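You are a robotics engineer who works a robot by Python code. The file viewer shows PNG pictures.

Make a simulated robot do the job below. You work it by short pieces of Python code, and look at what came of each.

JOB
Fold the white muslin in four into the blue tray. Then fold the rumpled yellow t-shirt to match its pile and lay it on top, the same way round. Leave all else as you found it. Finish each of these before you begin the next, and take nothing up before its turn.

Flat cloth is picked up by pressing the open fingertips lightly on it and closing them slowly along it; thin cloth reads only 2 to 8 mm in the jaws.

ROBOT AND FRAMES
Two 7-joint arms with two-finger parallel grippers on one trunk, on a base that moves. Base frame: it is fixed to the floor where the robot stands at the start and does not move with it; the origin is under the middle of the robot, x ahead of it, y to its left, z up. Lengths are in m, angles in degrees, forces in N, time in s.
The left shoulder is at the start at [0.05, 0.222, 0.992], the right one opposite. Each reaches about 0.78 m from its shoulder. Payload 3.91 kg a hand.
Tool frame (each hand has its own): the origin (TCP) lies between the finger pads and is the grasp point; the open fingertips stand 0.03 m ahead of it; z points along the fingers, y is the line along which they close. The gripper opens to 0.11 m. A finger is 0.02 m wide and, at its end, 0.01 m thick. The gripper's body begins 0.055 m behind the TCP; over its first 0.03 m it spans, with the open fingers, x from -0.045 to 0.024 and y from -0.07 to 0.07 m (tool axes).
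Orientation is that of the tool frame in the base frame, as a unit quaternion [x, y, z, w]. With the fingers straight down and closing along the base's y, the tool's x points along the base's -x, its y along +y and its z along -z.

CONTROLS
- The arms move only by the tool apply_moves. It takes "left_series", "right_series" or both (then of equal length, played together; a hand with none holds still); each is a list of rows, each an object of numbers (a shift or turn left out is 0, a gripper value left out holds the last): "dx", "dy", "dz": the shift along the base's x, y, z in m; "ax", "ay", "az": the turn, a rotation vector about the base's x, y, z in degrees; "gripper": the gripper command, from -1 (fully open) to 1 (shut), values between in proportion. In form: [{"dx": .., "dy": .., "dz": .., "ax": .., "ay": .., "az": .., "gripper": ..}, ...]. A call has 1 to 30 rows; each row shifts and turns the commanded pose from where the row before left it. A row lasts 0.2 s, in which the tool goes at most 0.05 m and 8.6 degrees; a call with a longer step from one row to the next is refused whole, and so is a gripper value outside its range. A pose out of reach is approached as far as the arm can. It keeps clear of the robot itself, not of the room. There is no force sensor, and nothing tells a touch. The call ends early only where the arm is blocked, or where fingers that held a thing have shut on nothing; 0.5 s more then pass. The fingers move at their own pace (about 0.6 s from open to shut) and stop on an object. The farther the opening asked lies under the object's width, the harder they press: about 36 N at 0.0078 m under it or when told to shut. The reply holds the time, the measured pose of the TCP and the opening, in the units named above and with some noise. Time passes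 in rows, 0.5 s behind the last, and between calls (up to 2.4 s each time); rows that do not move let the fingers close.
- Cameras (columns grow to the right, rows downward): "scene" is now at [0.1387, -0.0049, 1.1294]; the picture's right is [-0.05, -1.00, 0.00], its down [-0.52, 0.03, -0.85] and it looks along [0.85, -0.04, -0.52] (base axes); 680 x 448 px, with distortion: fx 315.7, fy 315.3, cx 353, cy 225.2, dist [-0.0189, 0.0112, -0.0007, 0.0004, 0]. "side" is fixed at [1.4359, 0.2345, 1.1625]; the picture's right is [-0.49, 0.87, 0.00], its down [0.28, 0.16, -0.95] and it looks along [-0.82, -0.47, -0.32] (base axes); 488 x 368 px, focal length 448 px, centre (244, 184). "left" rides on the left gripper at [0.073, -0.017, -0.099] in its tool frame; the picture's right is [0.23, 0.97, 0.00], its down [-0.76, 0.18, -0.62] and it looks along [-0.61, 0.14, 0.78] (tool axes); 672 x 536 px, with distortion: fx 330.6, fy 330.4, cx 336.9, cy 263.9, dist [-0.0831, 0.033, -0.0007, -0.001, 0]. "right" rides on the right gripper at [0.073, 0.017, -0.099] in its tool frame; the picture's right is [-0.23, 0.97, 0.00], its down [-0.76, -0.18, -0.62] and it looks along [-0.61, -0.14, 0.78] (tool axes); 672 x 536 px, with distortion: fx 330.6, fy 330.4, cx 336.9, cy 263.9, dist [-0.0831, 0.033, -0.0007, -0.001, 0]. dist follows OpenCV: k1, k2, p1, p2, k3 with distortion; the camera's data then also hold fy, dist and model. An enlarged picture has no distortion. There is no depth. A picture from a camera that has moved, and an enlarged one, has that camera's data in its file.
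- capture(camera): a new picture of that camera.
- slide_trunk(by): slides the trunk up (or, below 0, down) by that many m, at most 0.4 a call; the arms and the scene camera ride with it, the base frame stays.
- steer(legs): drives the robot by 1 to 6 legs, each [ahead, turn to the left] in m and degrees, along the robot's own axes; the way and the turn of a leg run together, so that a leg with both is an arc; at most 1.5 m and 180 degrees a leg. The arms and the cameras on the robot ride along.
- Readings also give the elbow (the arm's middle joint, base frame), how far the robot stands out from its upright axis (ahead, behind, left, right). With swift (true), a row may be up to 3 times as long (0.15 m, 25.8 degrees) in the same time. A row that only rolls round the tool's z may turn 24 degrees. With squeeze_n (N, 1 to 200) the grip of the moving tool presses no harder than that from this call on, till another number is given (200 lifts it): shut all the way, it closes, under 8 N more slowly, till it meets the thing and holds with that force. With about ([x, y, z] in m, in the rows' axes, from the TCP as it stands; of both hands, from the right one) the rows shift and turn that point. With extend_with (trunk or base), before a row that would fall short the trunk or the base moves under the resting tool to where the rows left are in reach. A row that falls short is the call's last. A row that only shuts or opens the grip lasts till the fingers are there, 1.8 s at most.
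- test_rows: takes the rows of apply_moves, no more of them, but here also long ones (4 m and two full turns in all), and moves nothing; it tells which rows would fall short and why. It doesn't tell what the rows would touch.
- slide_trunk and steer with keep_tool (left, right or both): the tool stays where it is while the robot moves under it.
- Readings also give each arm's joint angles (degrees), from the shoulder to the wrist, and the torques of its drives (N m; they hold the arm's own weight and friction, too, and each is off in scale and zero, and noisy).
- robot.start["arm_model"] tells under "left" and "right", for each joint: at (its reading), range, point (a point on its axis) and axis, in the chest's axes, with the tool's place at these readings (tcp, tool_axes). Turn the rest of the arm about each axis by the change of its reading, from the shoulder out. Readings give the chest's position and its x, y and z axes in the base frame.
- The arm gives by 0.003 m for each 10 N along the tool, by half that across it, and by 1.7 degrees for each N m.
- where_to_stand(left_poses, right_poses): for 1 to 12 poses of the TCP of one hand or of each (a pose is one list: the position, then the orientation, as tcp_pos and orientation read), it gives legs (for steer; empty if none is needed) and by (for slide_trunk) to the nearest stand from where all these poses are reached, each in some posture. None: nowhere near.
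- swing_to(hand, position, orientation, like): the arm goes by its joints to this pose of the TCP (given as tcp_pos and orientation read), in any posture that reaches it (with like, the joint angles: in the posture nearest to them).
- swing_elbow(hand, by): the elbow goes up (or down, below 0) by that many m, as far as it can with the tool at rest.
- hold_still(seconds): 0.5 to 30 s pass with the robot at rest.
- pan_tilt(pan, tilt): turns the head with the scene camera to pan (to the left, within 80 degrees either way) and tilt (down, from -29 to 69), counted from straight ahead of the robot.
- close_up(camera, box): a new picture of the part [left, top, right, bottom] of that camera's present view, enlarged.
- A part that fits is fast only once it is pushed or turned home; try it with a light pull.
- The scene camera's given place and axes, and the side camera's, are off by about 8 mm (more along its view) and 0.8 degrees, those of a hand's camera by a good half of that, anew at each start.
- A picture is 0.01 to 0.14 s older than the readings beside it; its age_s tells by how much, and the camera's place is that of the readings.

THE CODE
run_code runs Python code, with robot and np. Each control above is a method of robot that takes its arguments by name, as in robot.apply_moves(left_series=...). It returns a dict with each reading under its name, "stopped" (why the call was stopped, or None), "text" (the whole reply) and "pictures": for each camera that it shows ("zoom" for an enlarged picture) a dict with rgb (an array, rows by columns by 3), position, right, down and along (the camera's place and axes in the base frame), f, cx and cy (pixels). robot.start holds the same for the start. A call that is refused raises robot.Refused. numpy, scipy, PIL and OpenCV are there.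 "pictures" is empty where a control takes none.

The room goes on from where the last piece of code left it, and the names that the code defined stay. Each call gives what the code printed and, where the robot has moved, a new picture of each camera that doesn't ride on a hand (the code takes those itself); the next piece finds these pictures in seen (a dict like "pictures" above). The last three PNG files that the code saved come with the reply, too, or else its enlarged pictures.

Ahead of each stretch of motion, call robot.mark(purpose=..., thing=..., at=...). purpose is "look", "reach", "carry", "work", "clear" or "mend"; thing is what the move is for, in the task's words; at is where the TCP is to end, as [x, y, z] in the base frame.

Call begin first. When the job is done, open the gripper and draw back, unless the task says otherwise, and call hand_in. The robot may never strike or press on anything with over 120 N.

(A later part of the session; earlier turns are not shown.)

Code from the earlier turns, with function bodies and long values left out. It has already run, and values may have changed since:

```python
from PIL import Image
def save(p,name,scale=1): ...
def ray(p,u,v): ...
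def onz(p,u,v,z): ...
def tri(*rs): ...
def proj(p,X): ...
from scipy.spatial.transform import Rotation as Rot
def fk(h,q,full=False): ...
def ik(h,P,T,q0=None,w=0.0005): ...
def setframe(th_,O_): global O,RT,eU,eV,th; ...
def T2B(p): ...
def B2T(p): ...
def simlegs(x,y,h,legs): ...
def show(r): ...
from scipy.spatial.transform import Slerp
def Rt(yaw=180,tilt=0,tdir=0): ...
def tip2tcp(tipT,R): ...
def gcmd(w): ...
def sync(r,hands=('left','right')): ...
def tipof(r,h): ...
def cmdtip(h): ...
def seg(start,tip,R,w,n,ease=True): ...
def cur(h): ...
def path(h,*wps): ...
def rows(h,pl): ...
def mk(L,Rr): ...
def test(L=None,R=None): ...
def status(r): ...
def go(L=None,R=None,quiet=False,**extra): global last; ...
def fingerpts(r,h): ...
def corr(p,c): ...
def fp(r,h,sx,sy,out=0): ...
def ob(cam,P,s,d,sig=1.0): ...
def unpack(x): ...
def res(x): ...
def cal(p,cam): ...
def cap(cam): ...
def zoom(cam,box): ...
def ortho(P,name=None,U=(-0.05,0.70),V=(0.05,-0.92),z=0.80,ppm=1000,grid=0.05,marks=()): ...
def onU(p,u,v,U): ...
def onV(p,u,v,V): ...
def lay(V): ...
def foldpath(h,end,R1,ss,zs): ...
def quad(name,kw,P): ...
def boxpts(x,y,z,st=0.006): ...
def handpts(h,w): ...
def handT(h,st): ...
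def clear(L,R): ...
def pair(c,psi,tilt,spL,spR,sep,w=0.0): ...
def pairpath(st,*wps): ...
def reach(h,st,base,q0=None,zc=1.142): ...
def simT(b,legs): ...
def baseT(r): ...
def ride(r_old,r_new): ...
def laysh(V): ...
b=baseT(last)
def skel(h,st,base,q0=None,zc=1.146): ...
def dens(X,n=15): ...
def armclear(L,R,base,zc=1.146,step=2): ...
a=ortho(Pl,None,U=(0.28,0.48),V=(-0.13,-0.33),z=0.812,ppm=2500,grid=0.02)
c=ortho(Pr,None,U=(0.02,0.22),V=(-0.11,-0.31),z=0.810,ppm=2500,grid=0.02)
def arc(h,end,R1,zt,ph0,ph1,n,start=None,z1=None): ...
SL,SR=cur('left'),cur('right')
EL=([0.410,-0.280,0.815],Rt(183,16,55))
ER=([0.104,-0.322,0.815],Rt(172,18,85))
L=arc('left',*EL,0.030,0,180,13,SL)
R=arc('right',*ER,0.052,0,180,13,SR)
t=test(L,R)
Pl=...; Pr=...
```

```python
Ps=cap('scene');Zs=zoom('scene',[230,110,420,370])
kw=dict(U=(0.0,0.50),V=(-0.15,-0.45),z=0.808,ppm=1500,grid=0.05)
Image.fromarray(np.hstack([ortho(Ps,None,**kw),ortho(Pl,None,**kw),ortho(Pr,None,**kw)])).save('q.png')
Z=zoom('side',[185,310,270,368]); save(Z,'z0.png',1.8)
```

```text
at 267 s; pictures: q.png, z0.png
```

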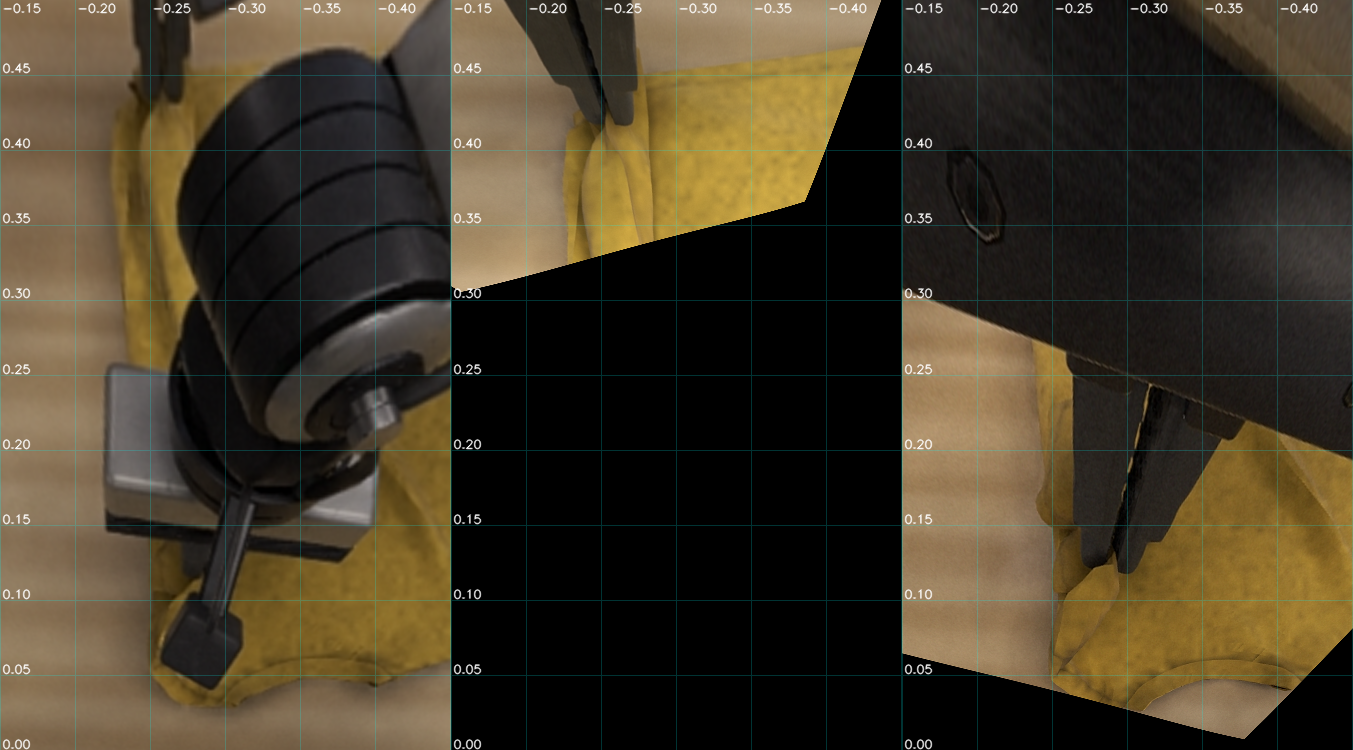

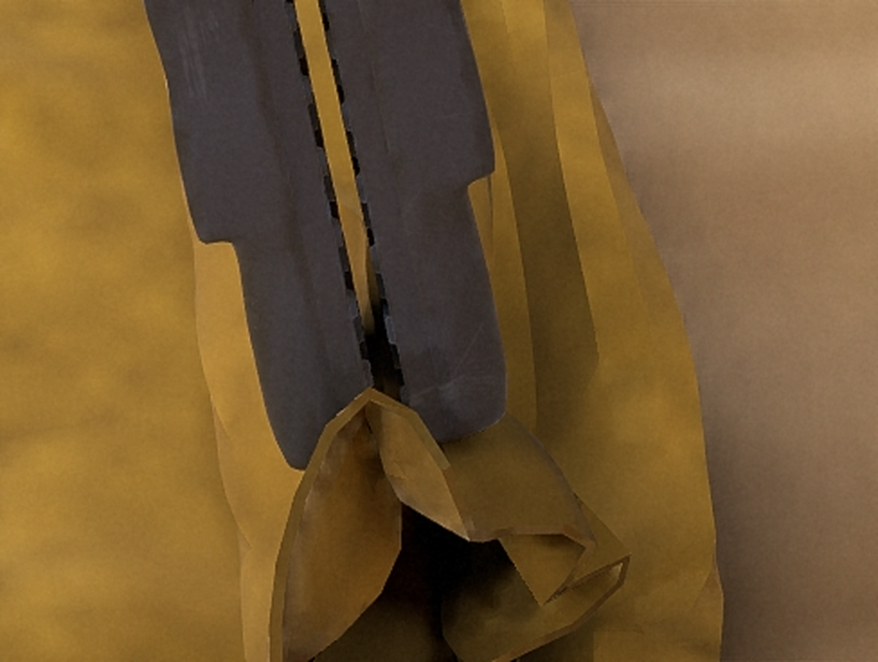

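```python
L=path('left',([0.409,-0.290,0.832],None,None,2,False),([0.408,-0.308,0.820],EL[1],None,3,False))
R=path('right',([0.104,-0.315,0.843],None,None,2,False),([0.102,-0.332,0.820],ER[1],None,3,False))
t=test(L,R)
if 'every row' in t['text']:
    r=go(L,R)
    Pl=cap('left'); save(Pl,'l0.png',1.3)
    Pr=cap('right');Ps=cap('scene')
    Image.fromarray(np.hstack([ortho(Ps,None,**kw),ortho(Pl,None,**kw),ortho(Pr,None,**kw)])).save('q.png')
    Z=zoom('side',[140,250,290,368]); save(Z,'z0.png',1.8)
```

```text
left_series 5 max step 0.0131 1.17
right_series 5 max step 0.0128 2.36
every row is in reach
t 268.8 stopped None
left tip [ 0.4081 -0.3079  0.8195] err [ 0.1  0.1 -0.5] ang 0.31 gap 0.0026 q [80.5, -3.9, -98.8, 44.0, 73.7, -81.7, 54.3] tau [10.65, -0.05, 3.41, 0.06, -0.04, -0.09, 0.15]
right tip [ 0.102  -0.3323  0.8194] err [ 0.  -0.3 -0.6] ang 0.1 gap 0.0035 q [82.8, 24.5, -110.2, 127.7, -117.5, 59.6, -62.0] tau [9.83, -0.44, 4.73, 2.08, -0.15, -0.21, 0.18]
at 269 s; pictures: scene, side, l0.png, q.png, z0.png
```

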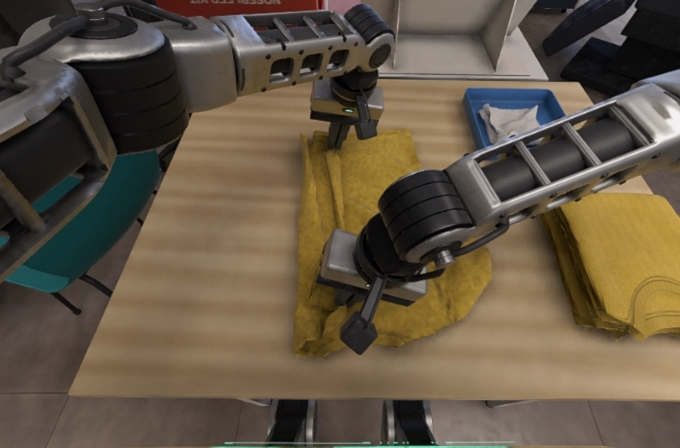

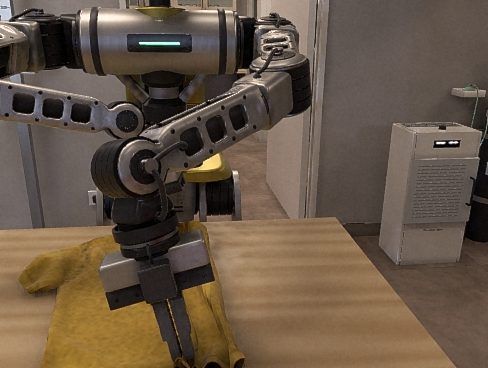

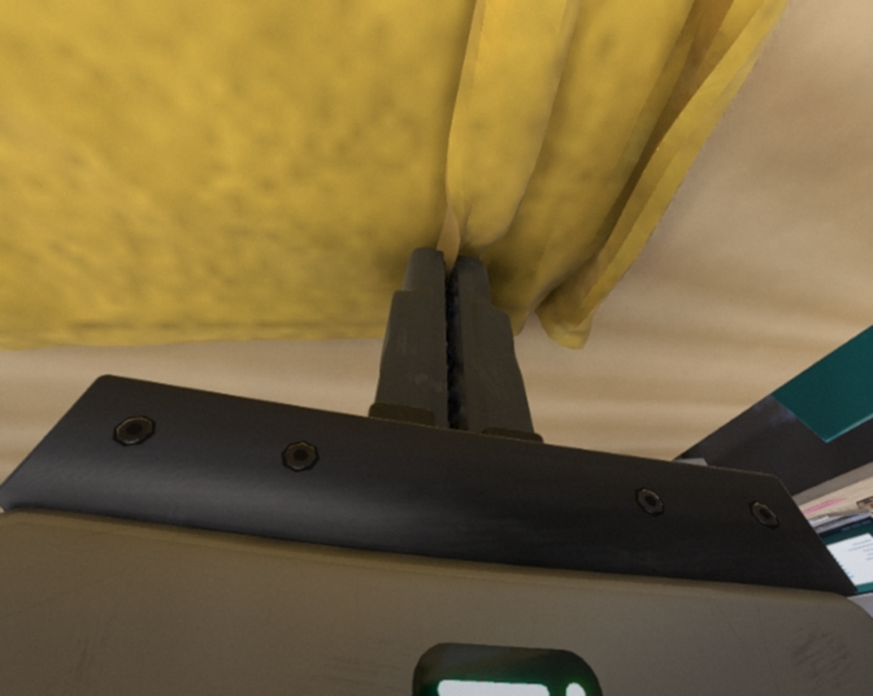

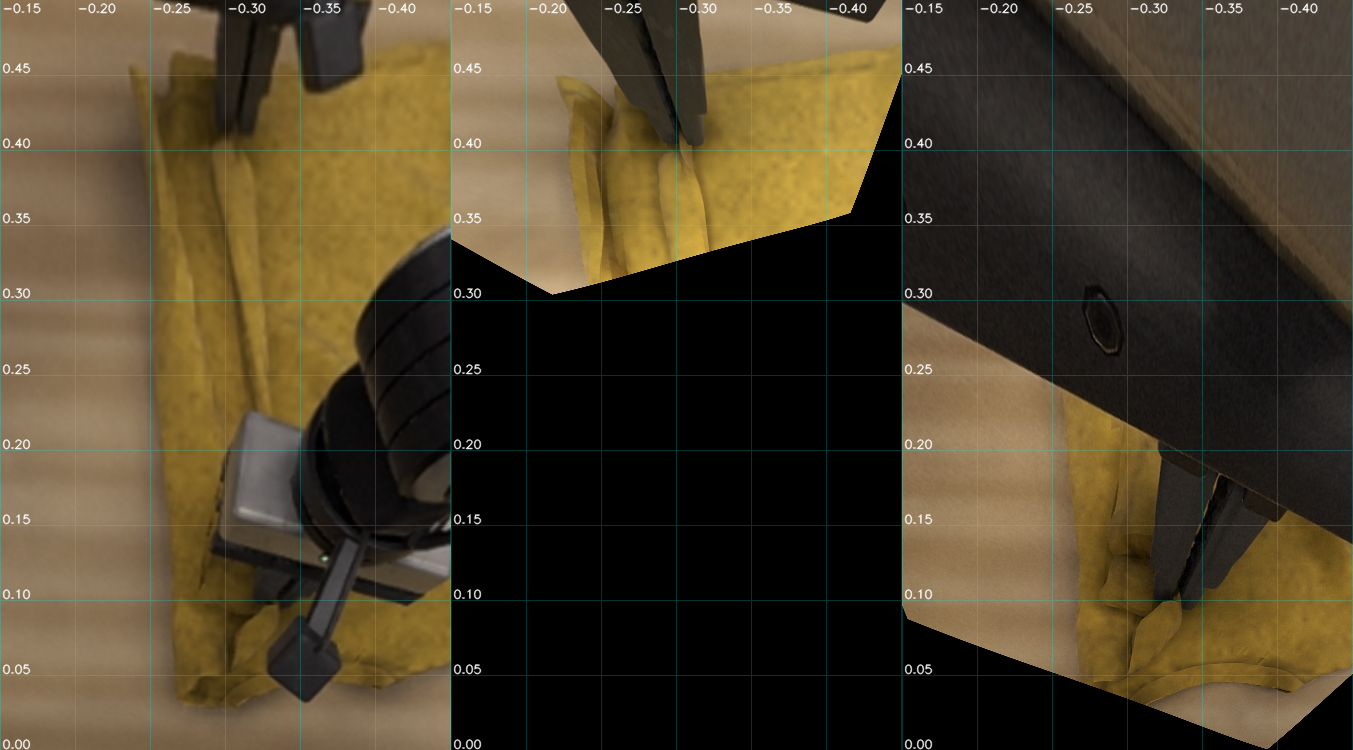

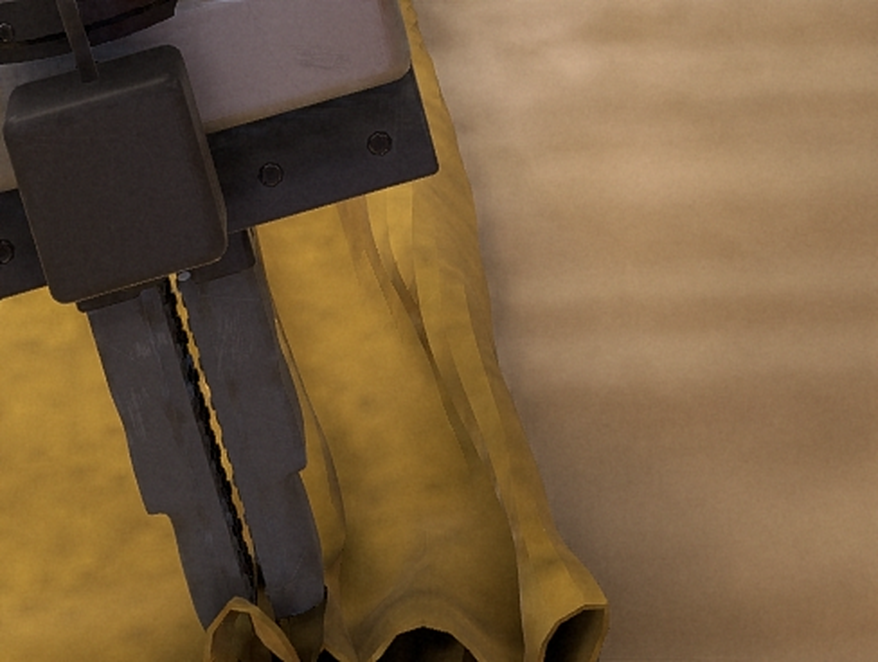

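```python
L=path('left',([0.408,-0.315,0.812],None,None,2,False),([0.408,-0.324,0.814],None,0.028,3,False),([0.400,-0.336,0.835],None,0.036,2,False),([0.385,-0.335,0.885],Rt(180,6,40),0.04,3))
R=path('right',([0.102,-0.334,0.813],None,None,2,False),([0.102,-0.345,0.815],None,0.030,3,False),([0.104,-0.365,0.838],None,0.036,2,False),([0.135,-0.46,0.89],Rt(175,8,85),0.04,3))
t=test(L,R)
if 'every row' in t['text']:
    r=go(L[:5],R[:5],quiet=True)
    robot.mark(purpose="clear",thing="yellow t-shirt, left side",at=[float(x) for x in tip2tcp(L[-1][0],L[-1][1])])
    r=go(L[5:],R[5:])
    Pl=cap('left'); save(Pl,'l0.png',1.3)
    Pr=cap('right');Ps=cap('scene')
    ortho(Ps,'o0.png',U=(-0.03,0.55),V=(-0.15,-0.65),z=0.808,ppm=1700)
    Z=zoom('side',[60,200,290,368]); save(Z,'z0.png',1.8)
```

```text
left_series 10 max step 0.022 4.45
right_series 10 max step 0.0455 4.35
every row is in reach
t 272.1 stopped None
left tip [ 0.3849 -0.3347  0.8852] err [-0.1  0.3  0.2] ang 0.19 gap 0.0387 q [86.1, 1.6, -91.9, 54.9, 81.9, -86.5, 53.5] tau [10.69, -0.18, 3.92, 0.26, 0.05, -0.14, 0.23]
right tip [ 0.1343 -0.461   0.89  ] err [-0.7 -1.   0. ] ang 0.24 gap 0.039 q [99.2, 47.3, -108.8, 134.9, -94.3, 68.9, -87.9] tau [9.76, -0.96, 4.31, -0.06, -0.12, -0.09, 0.1]
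at 272 s; pictures: scene, side, l0.png, o0.png, z0.png
```

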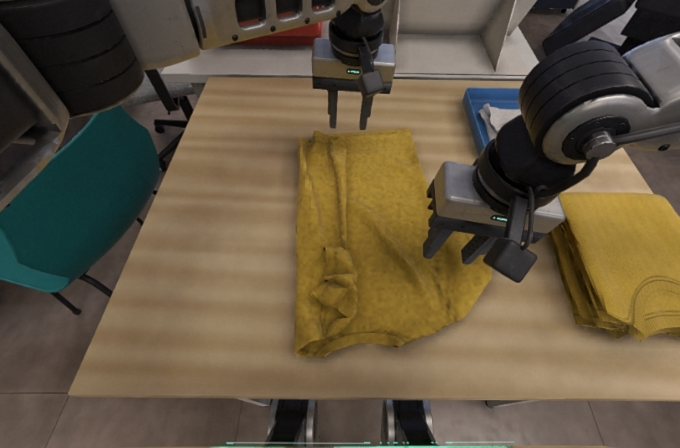

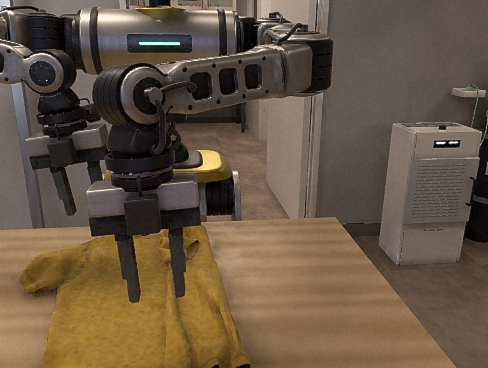

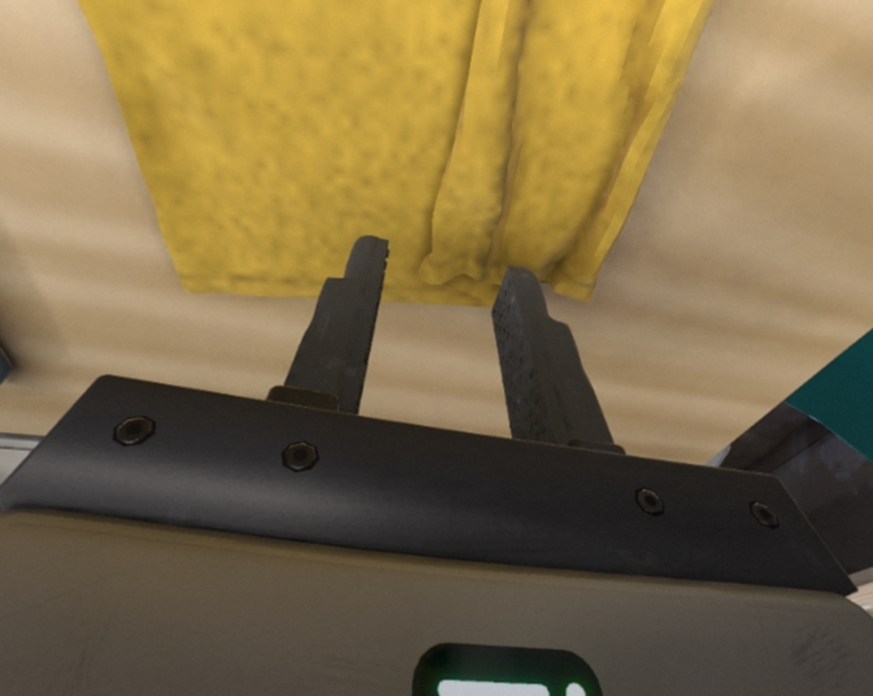

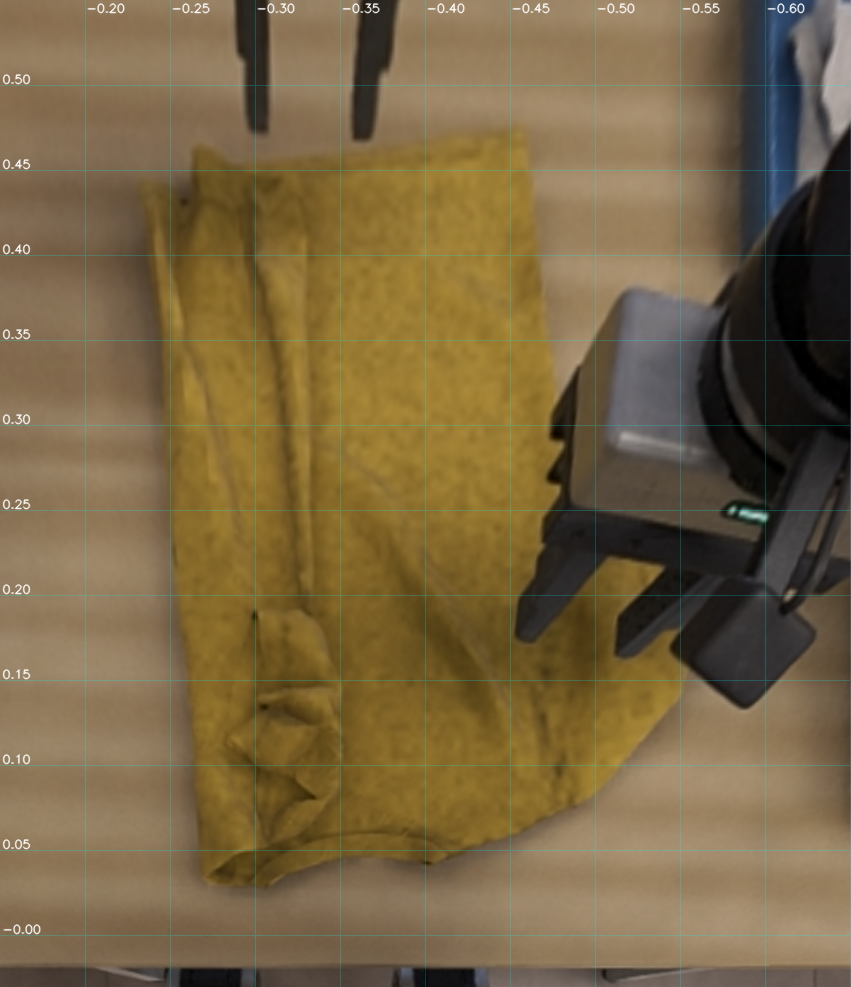

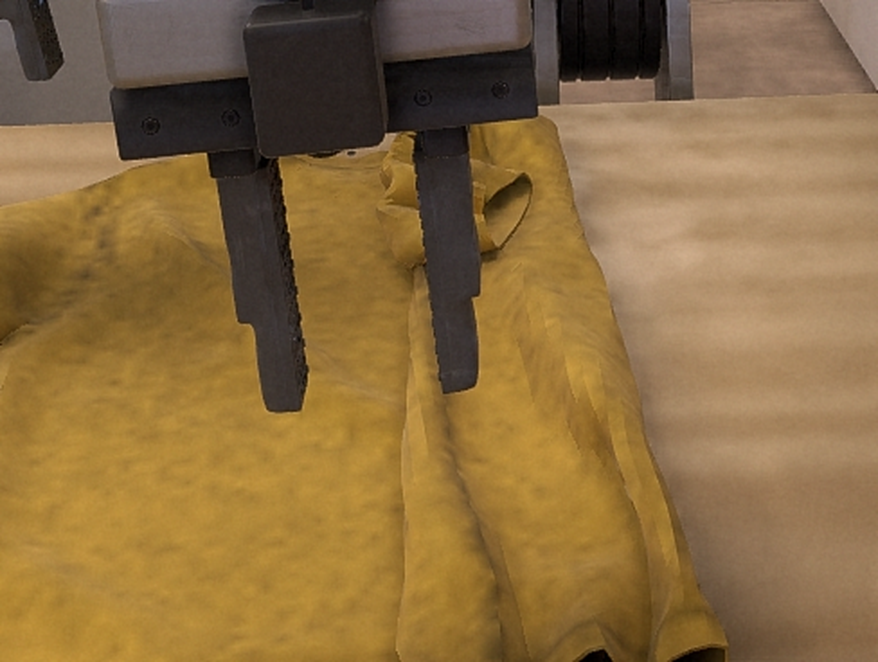

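```python
Z1=zoom('scene',[280,225,400,365]); save(Z1,'z1.png',1.8)
Z2=zoom('side',[140,215,230,285]); save(Z2,'z2.png',1.8)
save(Pr,'r0.png',1.3)
```

```text
at 272 s; pictures: z1.png, z2.png, r0.png
```

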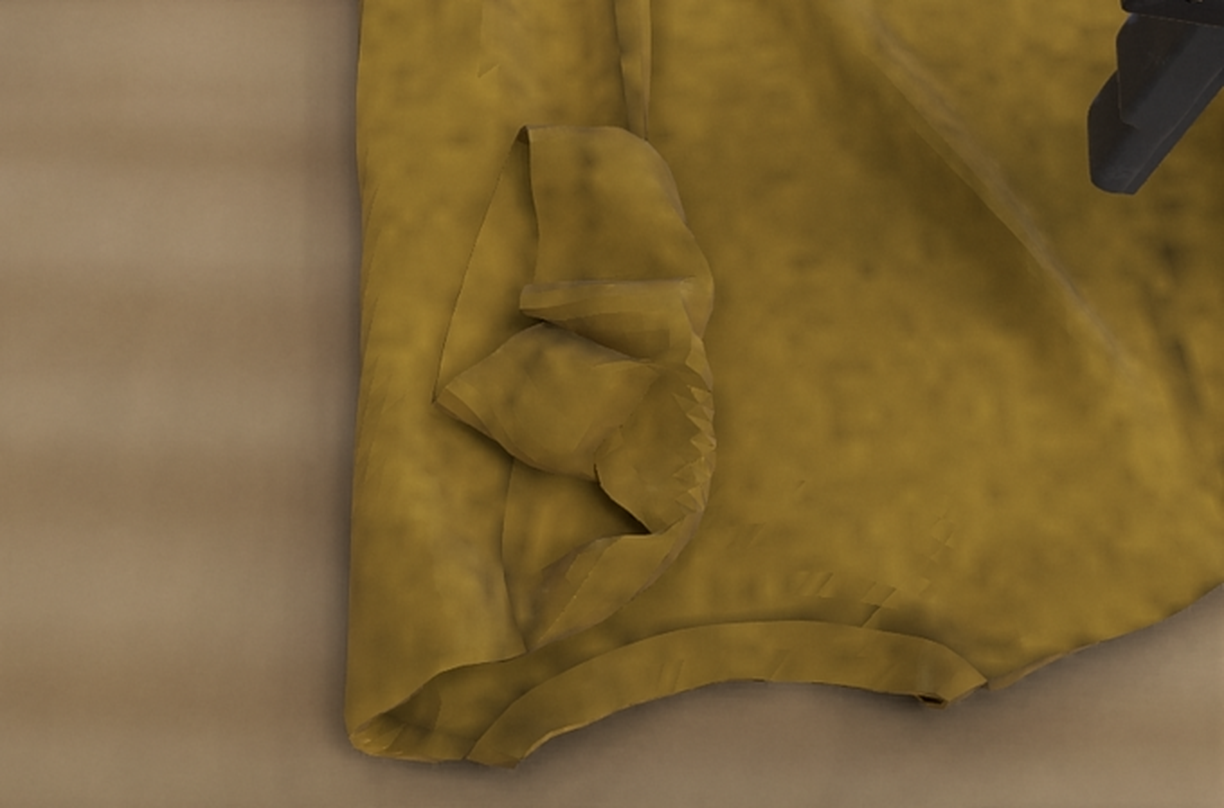

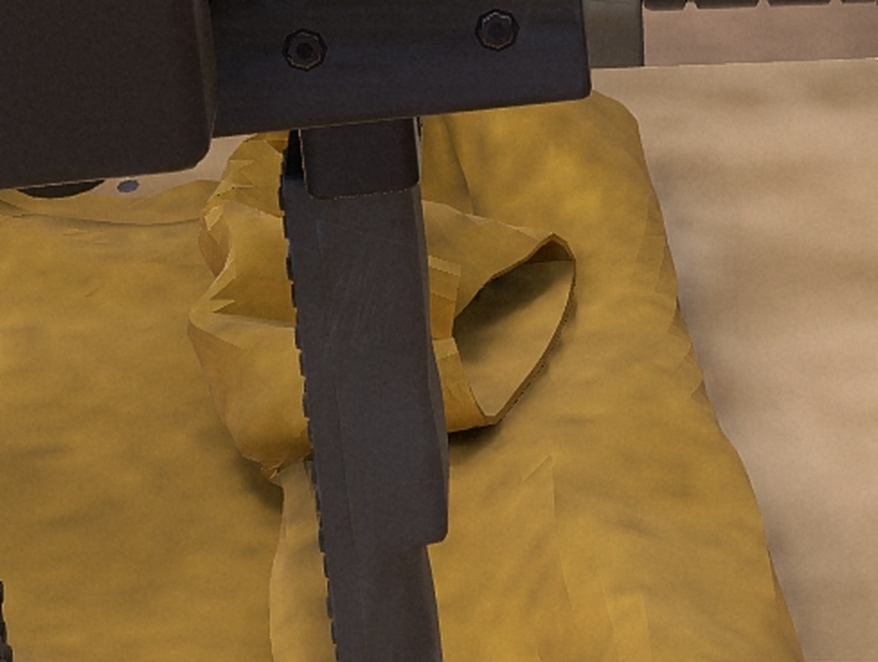

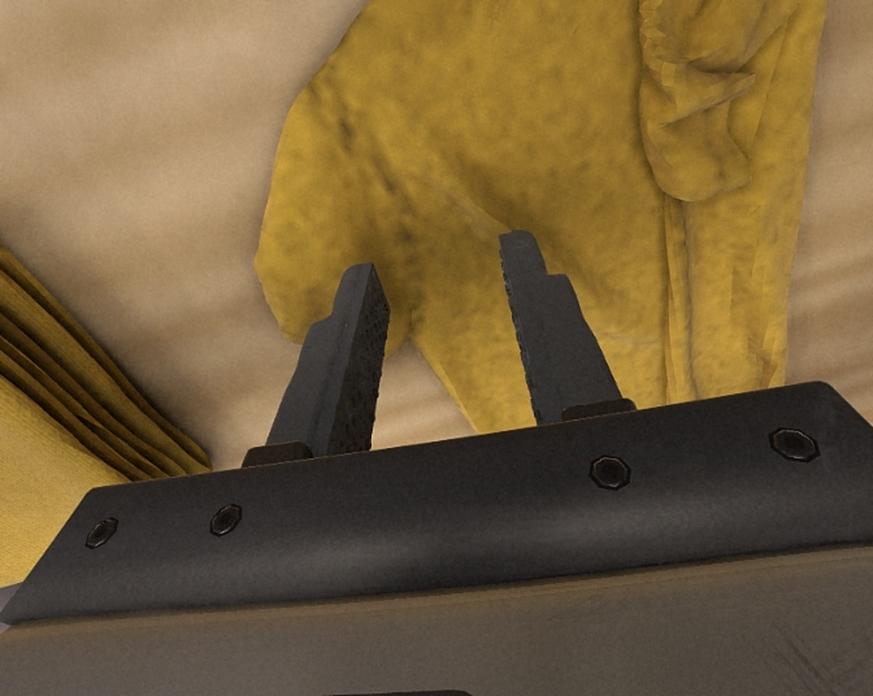

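```python
def T3(*obs):
    o=tri(*obs); 
    return o
try:
    for nm,a,c,d in (('tip',(437,403),(555,237),(757,73)),('far',(524,128),(490,423),(750,183))):
        print(nm,tri([(Z1,np.array(a)/1.8),(Z2,np.array(c)/1.8)]))
except Exception as e: print(e)
```

```text
setting an array element with a sequence. The requested array has an inhomogeneous shape after 1 dimensions. The detected shape was (2,) + inhomogeneous part.
at 272 s; pictures: none, as the robot has not moved
```

```python
def T3(*obs):
    x,e=tri(*[ray(P,u/s,v/s) for P,u,v,s in obs]); return B2T(x).round(4),np.round(e,4)
print(T3((Z1,437,403,1.8),(Z2,555,237,1.8)))
print(T3((Z1,524,128,1.8),(Z2,490,423,1.8)))
print(T3((Z1,524,128,1.8),(Pr,750,183,1.3)))
print(T3((Z1,522,290,1.8),(Pr,757,75,1.3)))
```

```text
(array([ 0.108 , -0.2858,  0.8178]), array([0.0011, 0.0011]))
(array([ 0.1835, -0.3006,  0.8195]), array([0.0012, 0.0012]))
(array([ 0.1794, -0.3023,  0.8244]), array([0.0011, 0.0011]))
(array([ 0.1316, -0.3048,  0.8244]), array([0.003, 0.003]))
at 272 s; pictures: none, as the robot has not moved
```

```python
robot.mark(purpose="reach",thing="yellow t-shirt, left sleeve",at=[float(x) for x in tip2tcp(np.array([0.12,-0.297,0.81]),Rt(180,0,0))])
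L=path('left',([0.26,-0.295,0.885],Rt(180,2,40),0.034,5,False),([0.122,-0.297,0.848],Rt(180,0,0),0.034,7))
R=path('right',([0.27,-0.53,0.885],Rt(180,6,20),0.036,5,False),([0.432,-0.462,0.845],Rt(184,10,4),0.036,7))
print(armclear(L,R,b)[0]);print(clear(L,R))
t=test(L,R)
if 'every row' in t['text']:
    r=go(L,R)
    Pl=cap('left'); save(Pl,'l0.png',1.3)
    Pr=cap('right'); save(Pr,'r0.png',1.3)
    a=ortho(Pl,None,U=(0.03,0.23),V=(-0.22,-0.42),z=0.818,ppm=2500,grid=0.02)
    c=ortho(Pr,None,U=(0.30,0.50),V=(-0.35,-0.55),z=0.805,ppm=2500,grid=0.02)
    Image.fromarray(np.hstack([a,c])).save('q.png')
```

```text
[245, 215, 236, 229, 252, 292, 300]
[ 85  79  93 101 122 115 109 115 111 128 152 173]
left_series 12 max step 0.026 0.8
right_series 12 max step 0.0326 1.88
every row is in reach
t 274.9 stopped None
left tip [ 0.1218 -0.2968  0.8479] err [-0.2  0.2 -0.1] ang 0.21 gap 0.0355 q [77.8, 25.5, -95.5, 124.7, 74.7, -87.7, 99.8] tau [6.53, 0.12, 4.16, 1.5, 0.26, 0.08, 0.0]
right tip [ 0.4313 -0.4615  0.8444] err [-0.7  0.5 -0.6] ang 0.46 gap 0.0362 q [89.1, 17.4, -107.2, 59.9, -88.0, 66.7, -140.1] tau [16.39, 0.12, 4.53, -0.79, -0.2, -0.23, 0.12]
at 275 s; pictures: scene, side, l0.png, r0.png, q.png
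```

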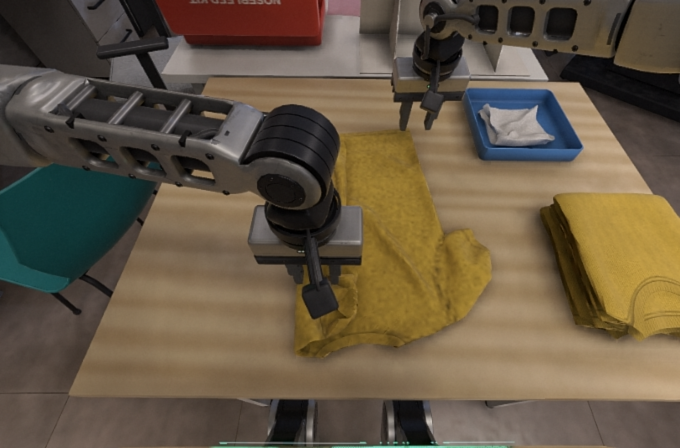

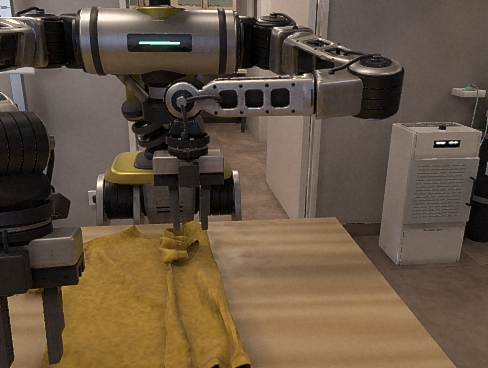

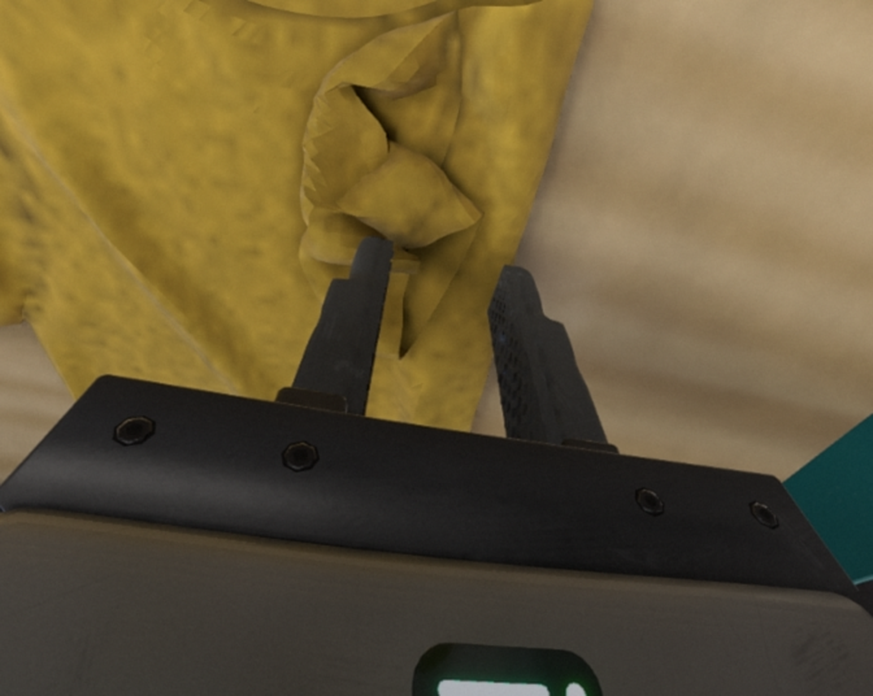

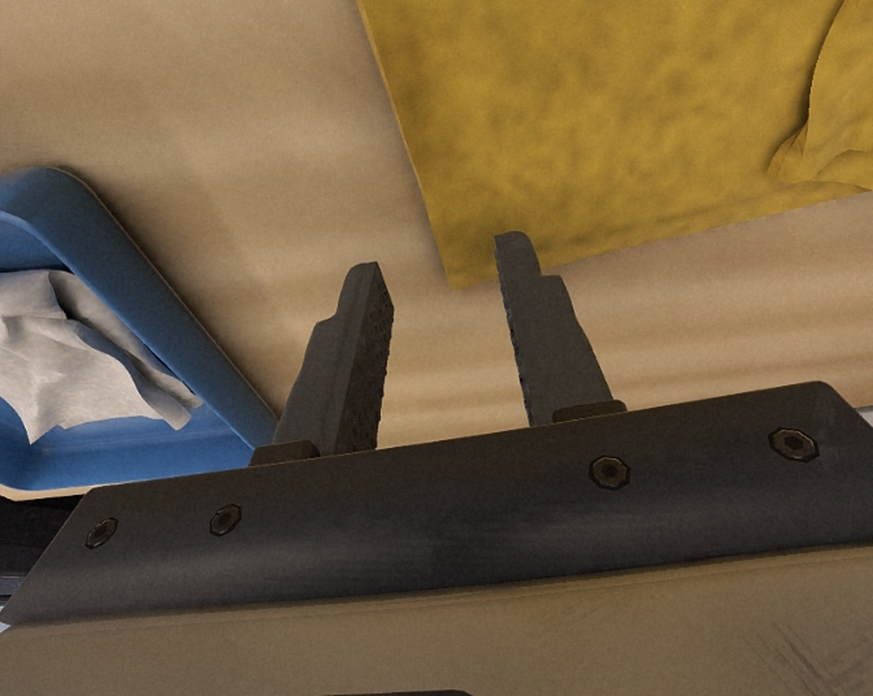

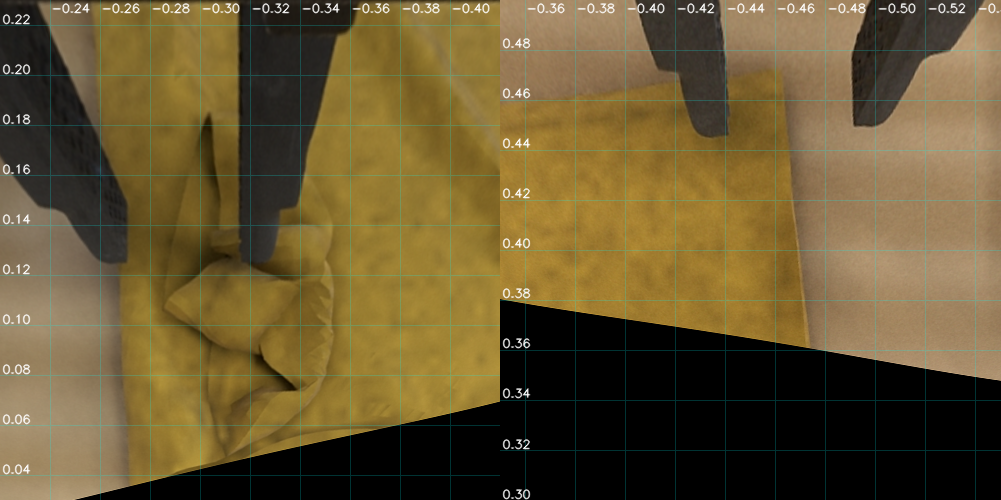

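```python
L=path('left',([0.112,-0.296,0.8095],None,0.033,4),([0.112,-0.293,0.8095],None,0.0,7,False),(None,None,None,1))
L2=seg(L[-1],[0.118,-0.315,0.845],None,None,3)
t=test(L+L2,None)
if 'every row' in t['text']:
    r=go(L,None)
    robot.mark(purpose="work",thing="yellow t-shirt, left sleeve",at=[float(x) for x in tip2tcp(np.array([0.135,-0.39,0.815]),Rt(180,0,0))])
    if r['left_finger_gap']>0.001: r=go(L2,None)
    Pl=cap('left'); save(Pl,'l0.png',1.3)
    Z2=zoom('side',[130,200,240,290]); save(Z2,'z2.png',1.8)
```

```text
left_series 15 max step 0.0176 0.0
every row is in reach
t 279.0 stopped None
left tip [ 0.1117 -0.2932  0.8094] err [-0.3 -0.2 -0.1] ang 0.29 gap 0.0035 q [74.5, 25.8, -100.9, 124.3, 68.2, -83.7, 100.6] tau [6.53, 0.7, 4.28, 1.97, 0.35, -0.07, 0.09]
right tip [ 0.4314 -0.4623  0.8445] err [-0.6 -0.3 -0.5] ang 0.3 gap 0.0362 q [89.2, 17.6, -107.3, 60.2, -88.1, 66.6, -139.9] tau [15.85, -0.23, 4.73, -0.98, -0.11, -0.15, 0.1]
t 280.0 stopped None
left tip [ 0.1174 -0.3146  0.8454] err [-0.6  0.4  0.4] ang 0.17 gap 0.0035 q [77.7, 21.7, -96.0, 123.0, 74.5, -87.5, 101.9] tau [6.6, -0.48, 4.5, 1.17, 0.15, 0.11, 0.02]
right tip [ 0.4314 -0.4623  0.8445] err [-0.6 -0.3 -0.5] ang 0.3 gap 0.0362 q [89.2, 17.6, -107.3, 60.2, -88.1, 66.6, -139.9] tau [15.87, -0.3, 4.64, -0.94, -0.12, -0.17, 0.1]
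at 280 s; pictures: scene, side, l0.png, z2.png
```

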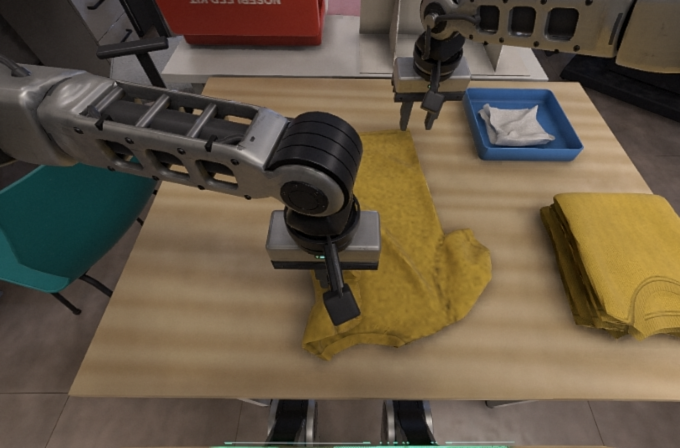

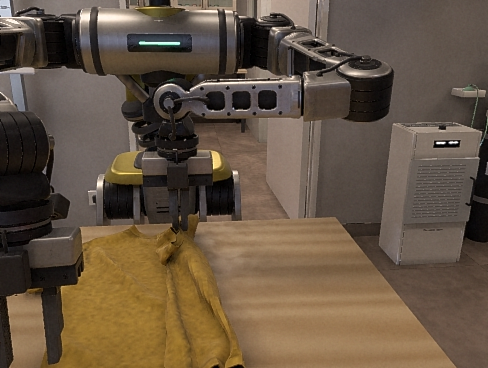

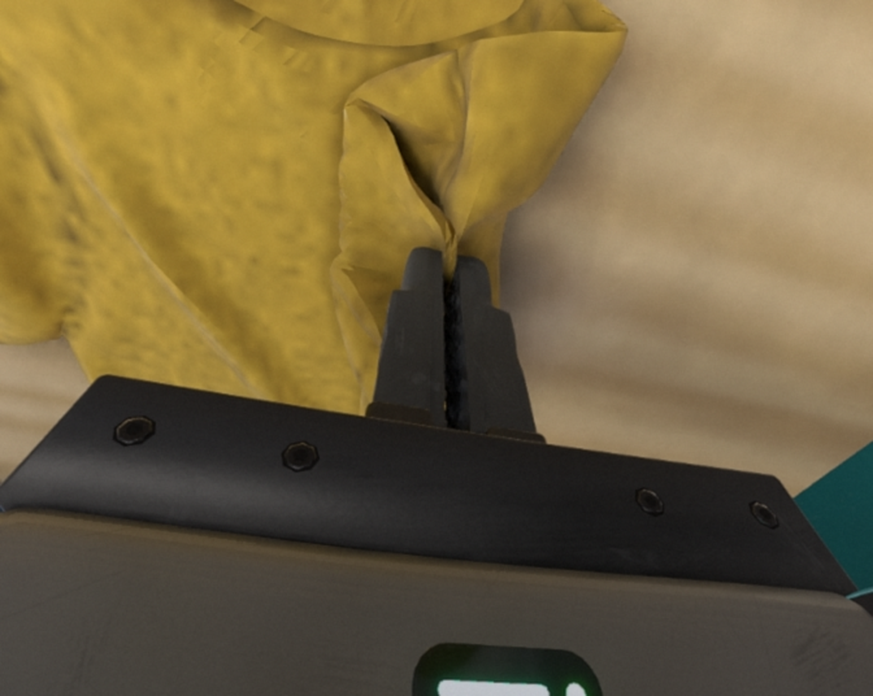

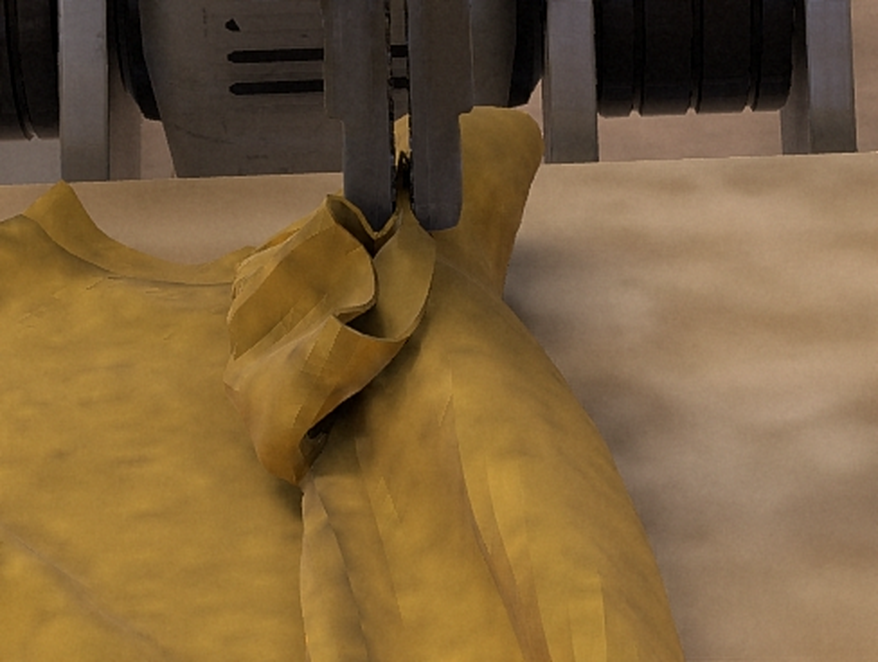

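```python
robot.mark(purpose="mend",thing="yellow t-shirt, left sleeve",at=[float(x) for x in tip2tcp(np.array([0.112,-0.292,0.812]),Rt(180,0,0))])
L=path('left',([0.112,-0.291,0.8115],None,None,4),([0.112,-0.293,0.8115],None,0.032,4,False),([0.113,-0.295,0.819],None,None,1,False))
t=test(L,None)
if 'every row' in t['text']:
    r=go(L,None)
    Pl=cap('left'); save(Pl,'l0.png',1.3)
    Z2=zoom('side',[130,200,240,290]); save(Z2,'z2.png',1.8)
```

```text
left_series 9 max step 0.0126 0.0
every row is in reach
t 297.0 stopped None
left tip [ 0.1127 -0.2948  0.8187] err [-0.3  0.2 -0.3] ang 0.29 gap 0.0323 q [74.7, 25.7, -99.2, 124.7, 69.5, -85.1, 100.5] tau [7.03, -0.31, 4.24, 1.6, 0.27, -0.04, 0.14]
right tip [ 0.4314 -0.4623  0.8445] err [-0.6 -0.3 -0.5] ang 0.3 gap 0.0362 q [89.2, 17.6, -107.3, 60.2, -88.1, 66.6, -139.9] tau [15.94, -0.26, 4.63, -0.97, -0.11, -0.14, 0.11]
at 297 s; pictures: scene, side, l0.png, z2.png
```

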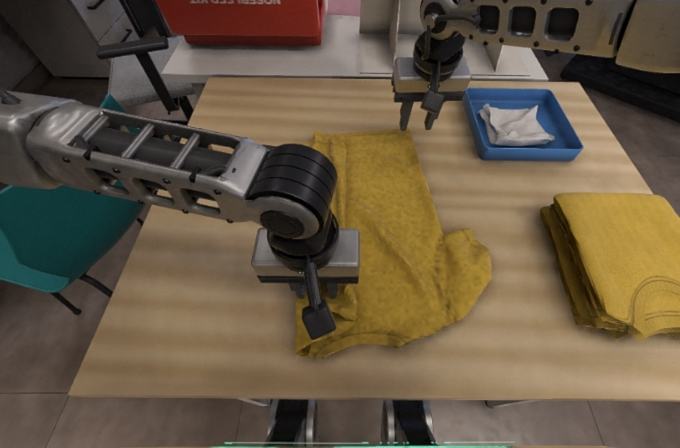

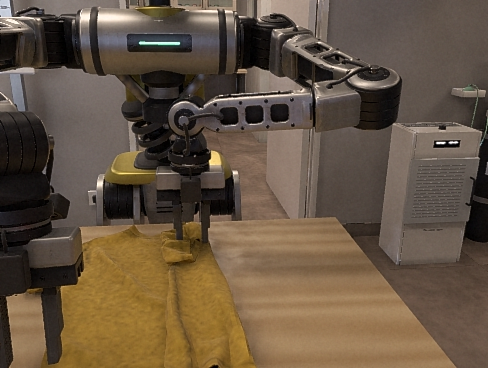

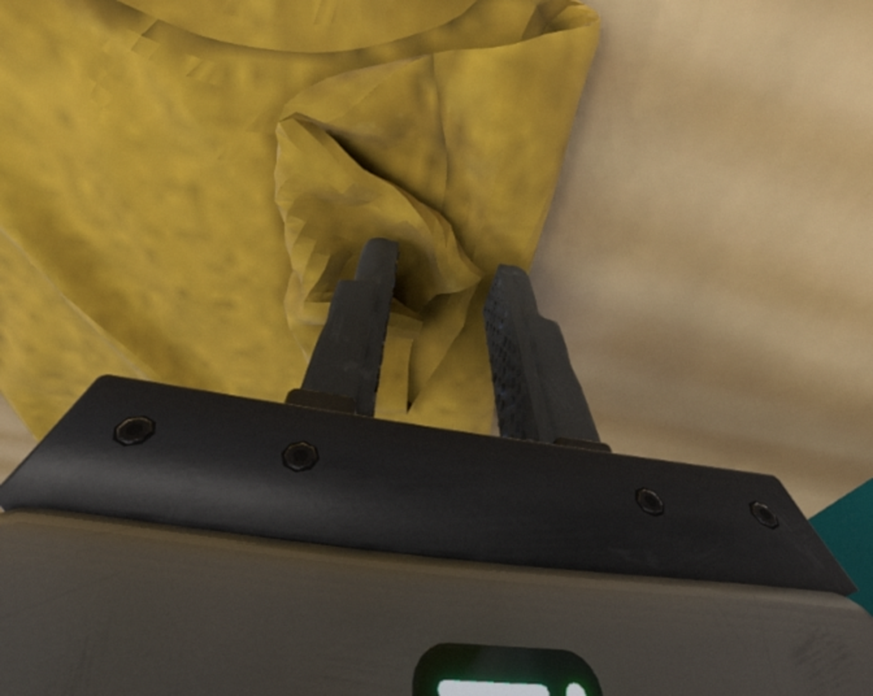

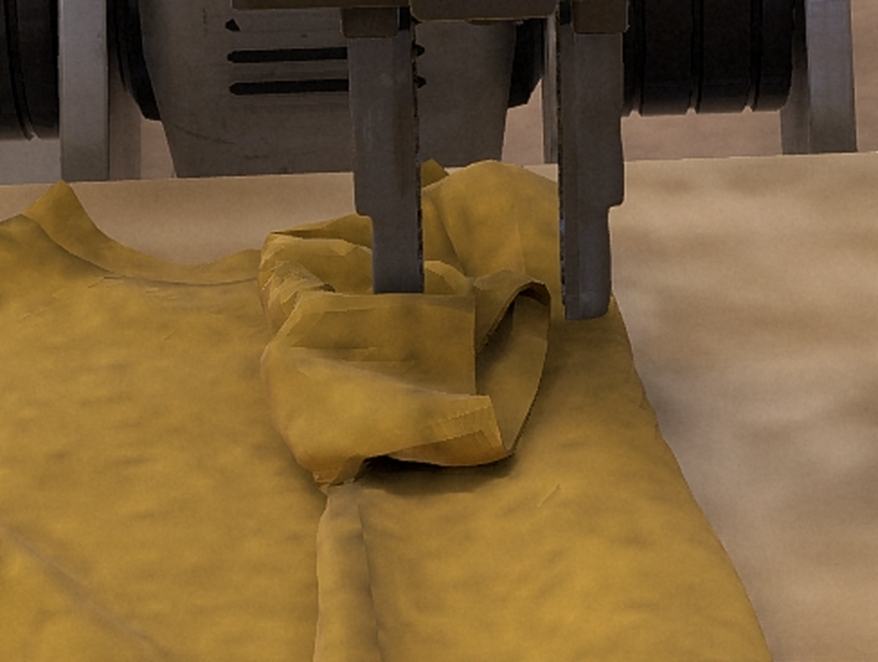

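```python
L=path('left',([0.114,-0.299,0.8185],None,0.0,5,False),(None,None,None,1))
L2=seg(L[-1],[0.120,-0.330,0.850],None,None,3)
r=go(L,None)
robot.mark(purpose="work",thing="yellow t-shirt, left sleeve",at=[float(x) for x in tip2tcp(np.array([0.135,-0.39,0.815]),Rt(180,0,0))])
if r['left_finger_gap']>0.001: r=go(L2,None)
Pl=cap('left'); save(Pl,'l0.png',1.3)
Z2=zoom('side',[130,200,240,290]); save(Z2,'z2.png',1.8)
```

```text
t 299.2 stopped None
left tip [ 0.1136 -0.2982  0.8189] err [-0.4  0.8  0.4] ang 0.29 gap 0.0026 q [74.7, 25.0, -99.0, 124.1, 69.7, -85.2, 100.5] tau [6.68, 0.0, 4.26, 2.01, 0.24, 0.01, 0.11]
right tip [ 0.4314 -0.4623  0.8445] err [-0.6 -0.3 -0.5] ang 0.3 gap 0.0362 q [89.2, 17.6, -107.3, 60.2, -88.1, 66.6, -139.9] tau [15.77, -0.21, 4.75, -1.03, -0.12, -0.16, 0.11]
t 300.2 stopped None
left tip [ 0.1193 -0.3299  0.8502] err [-0.7  0.1  0.2] ang 0.26 gap 0.0026 q [78.2, 18.6, -95.3, 120.7, 75.6, -88.0, 102.4] tau [7.06, -0.48, 4.49, 1.12, 0.32, -0.07, 0.08]
right tip [ 0.4314 -0.4623  0.8445] err [-0.6 -0.3 -0.5] ang 0.3 gap 0.0362 q [89.2, 17.6, -107.3, 60.2, -88.1, 66.5, -139.9] tau [15.75, -0.27, 4.67, -0.95, -0.1, -0.15, 0.12]
at 300 s; pictures: scene, side, l0.png, z2.png
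```

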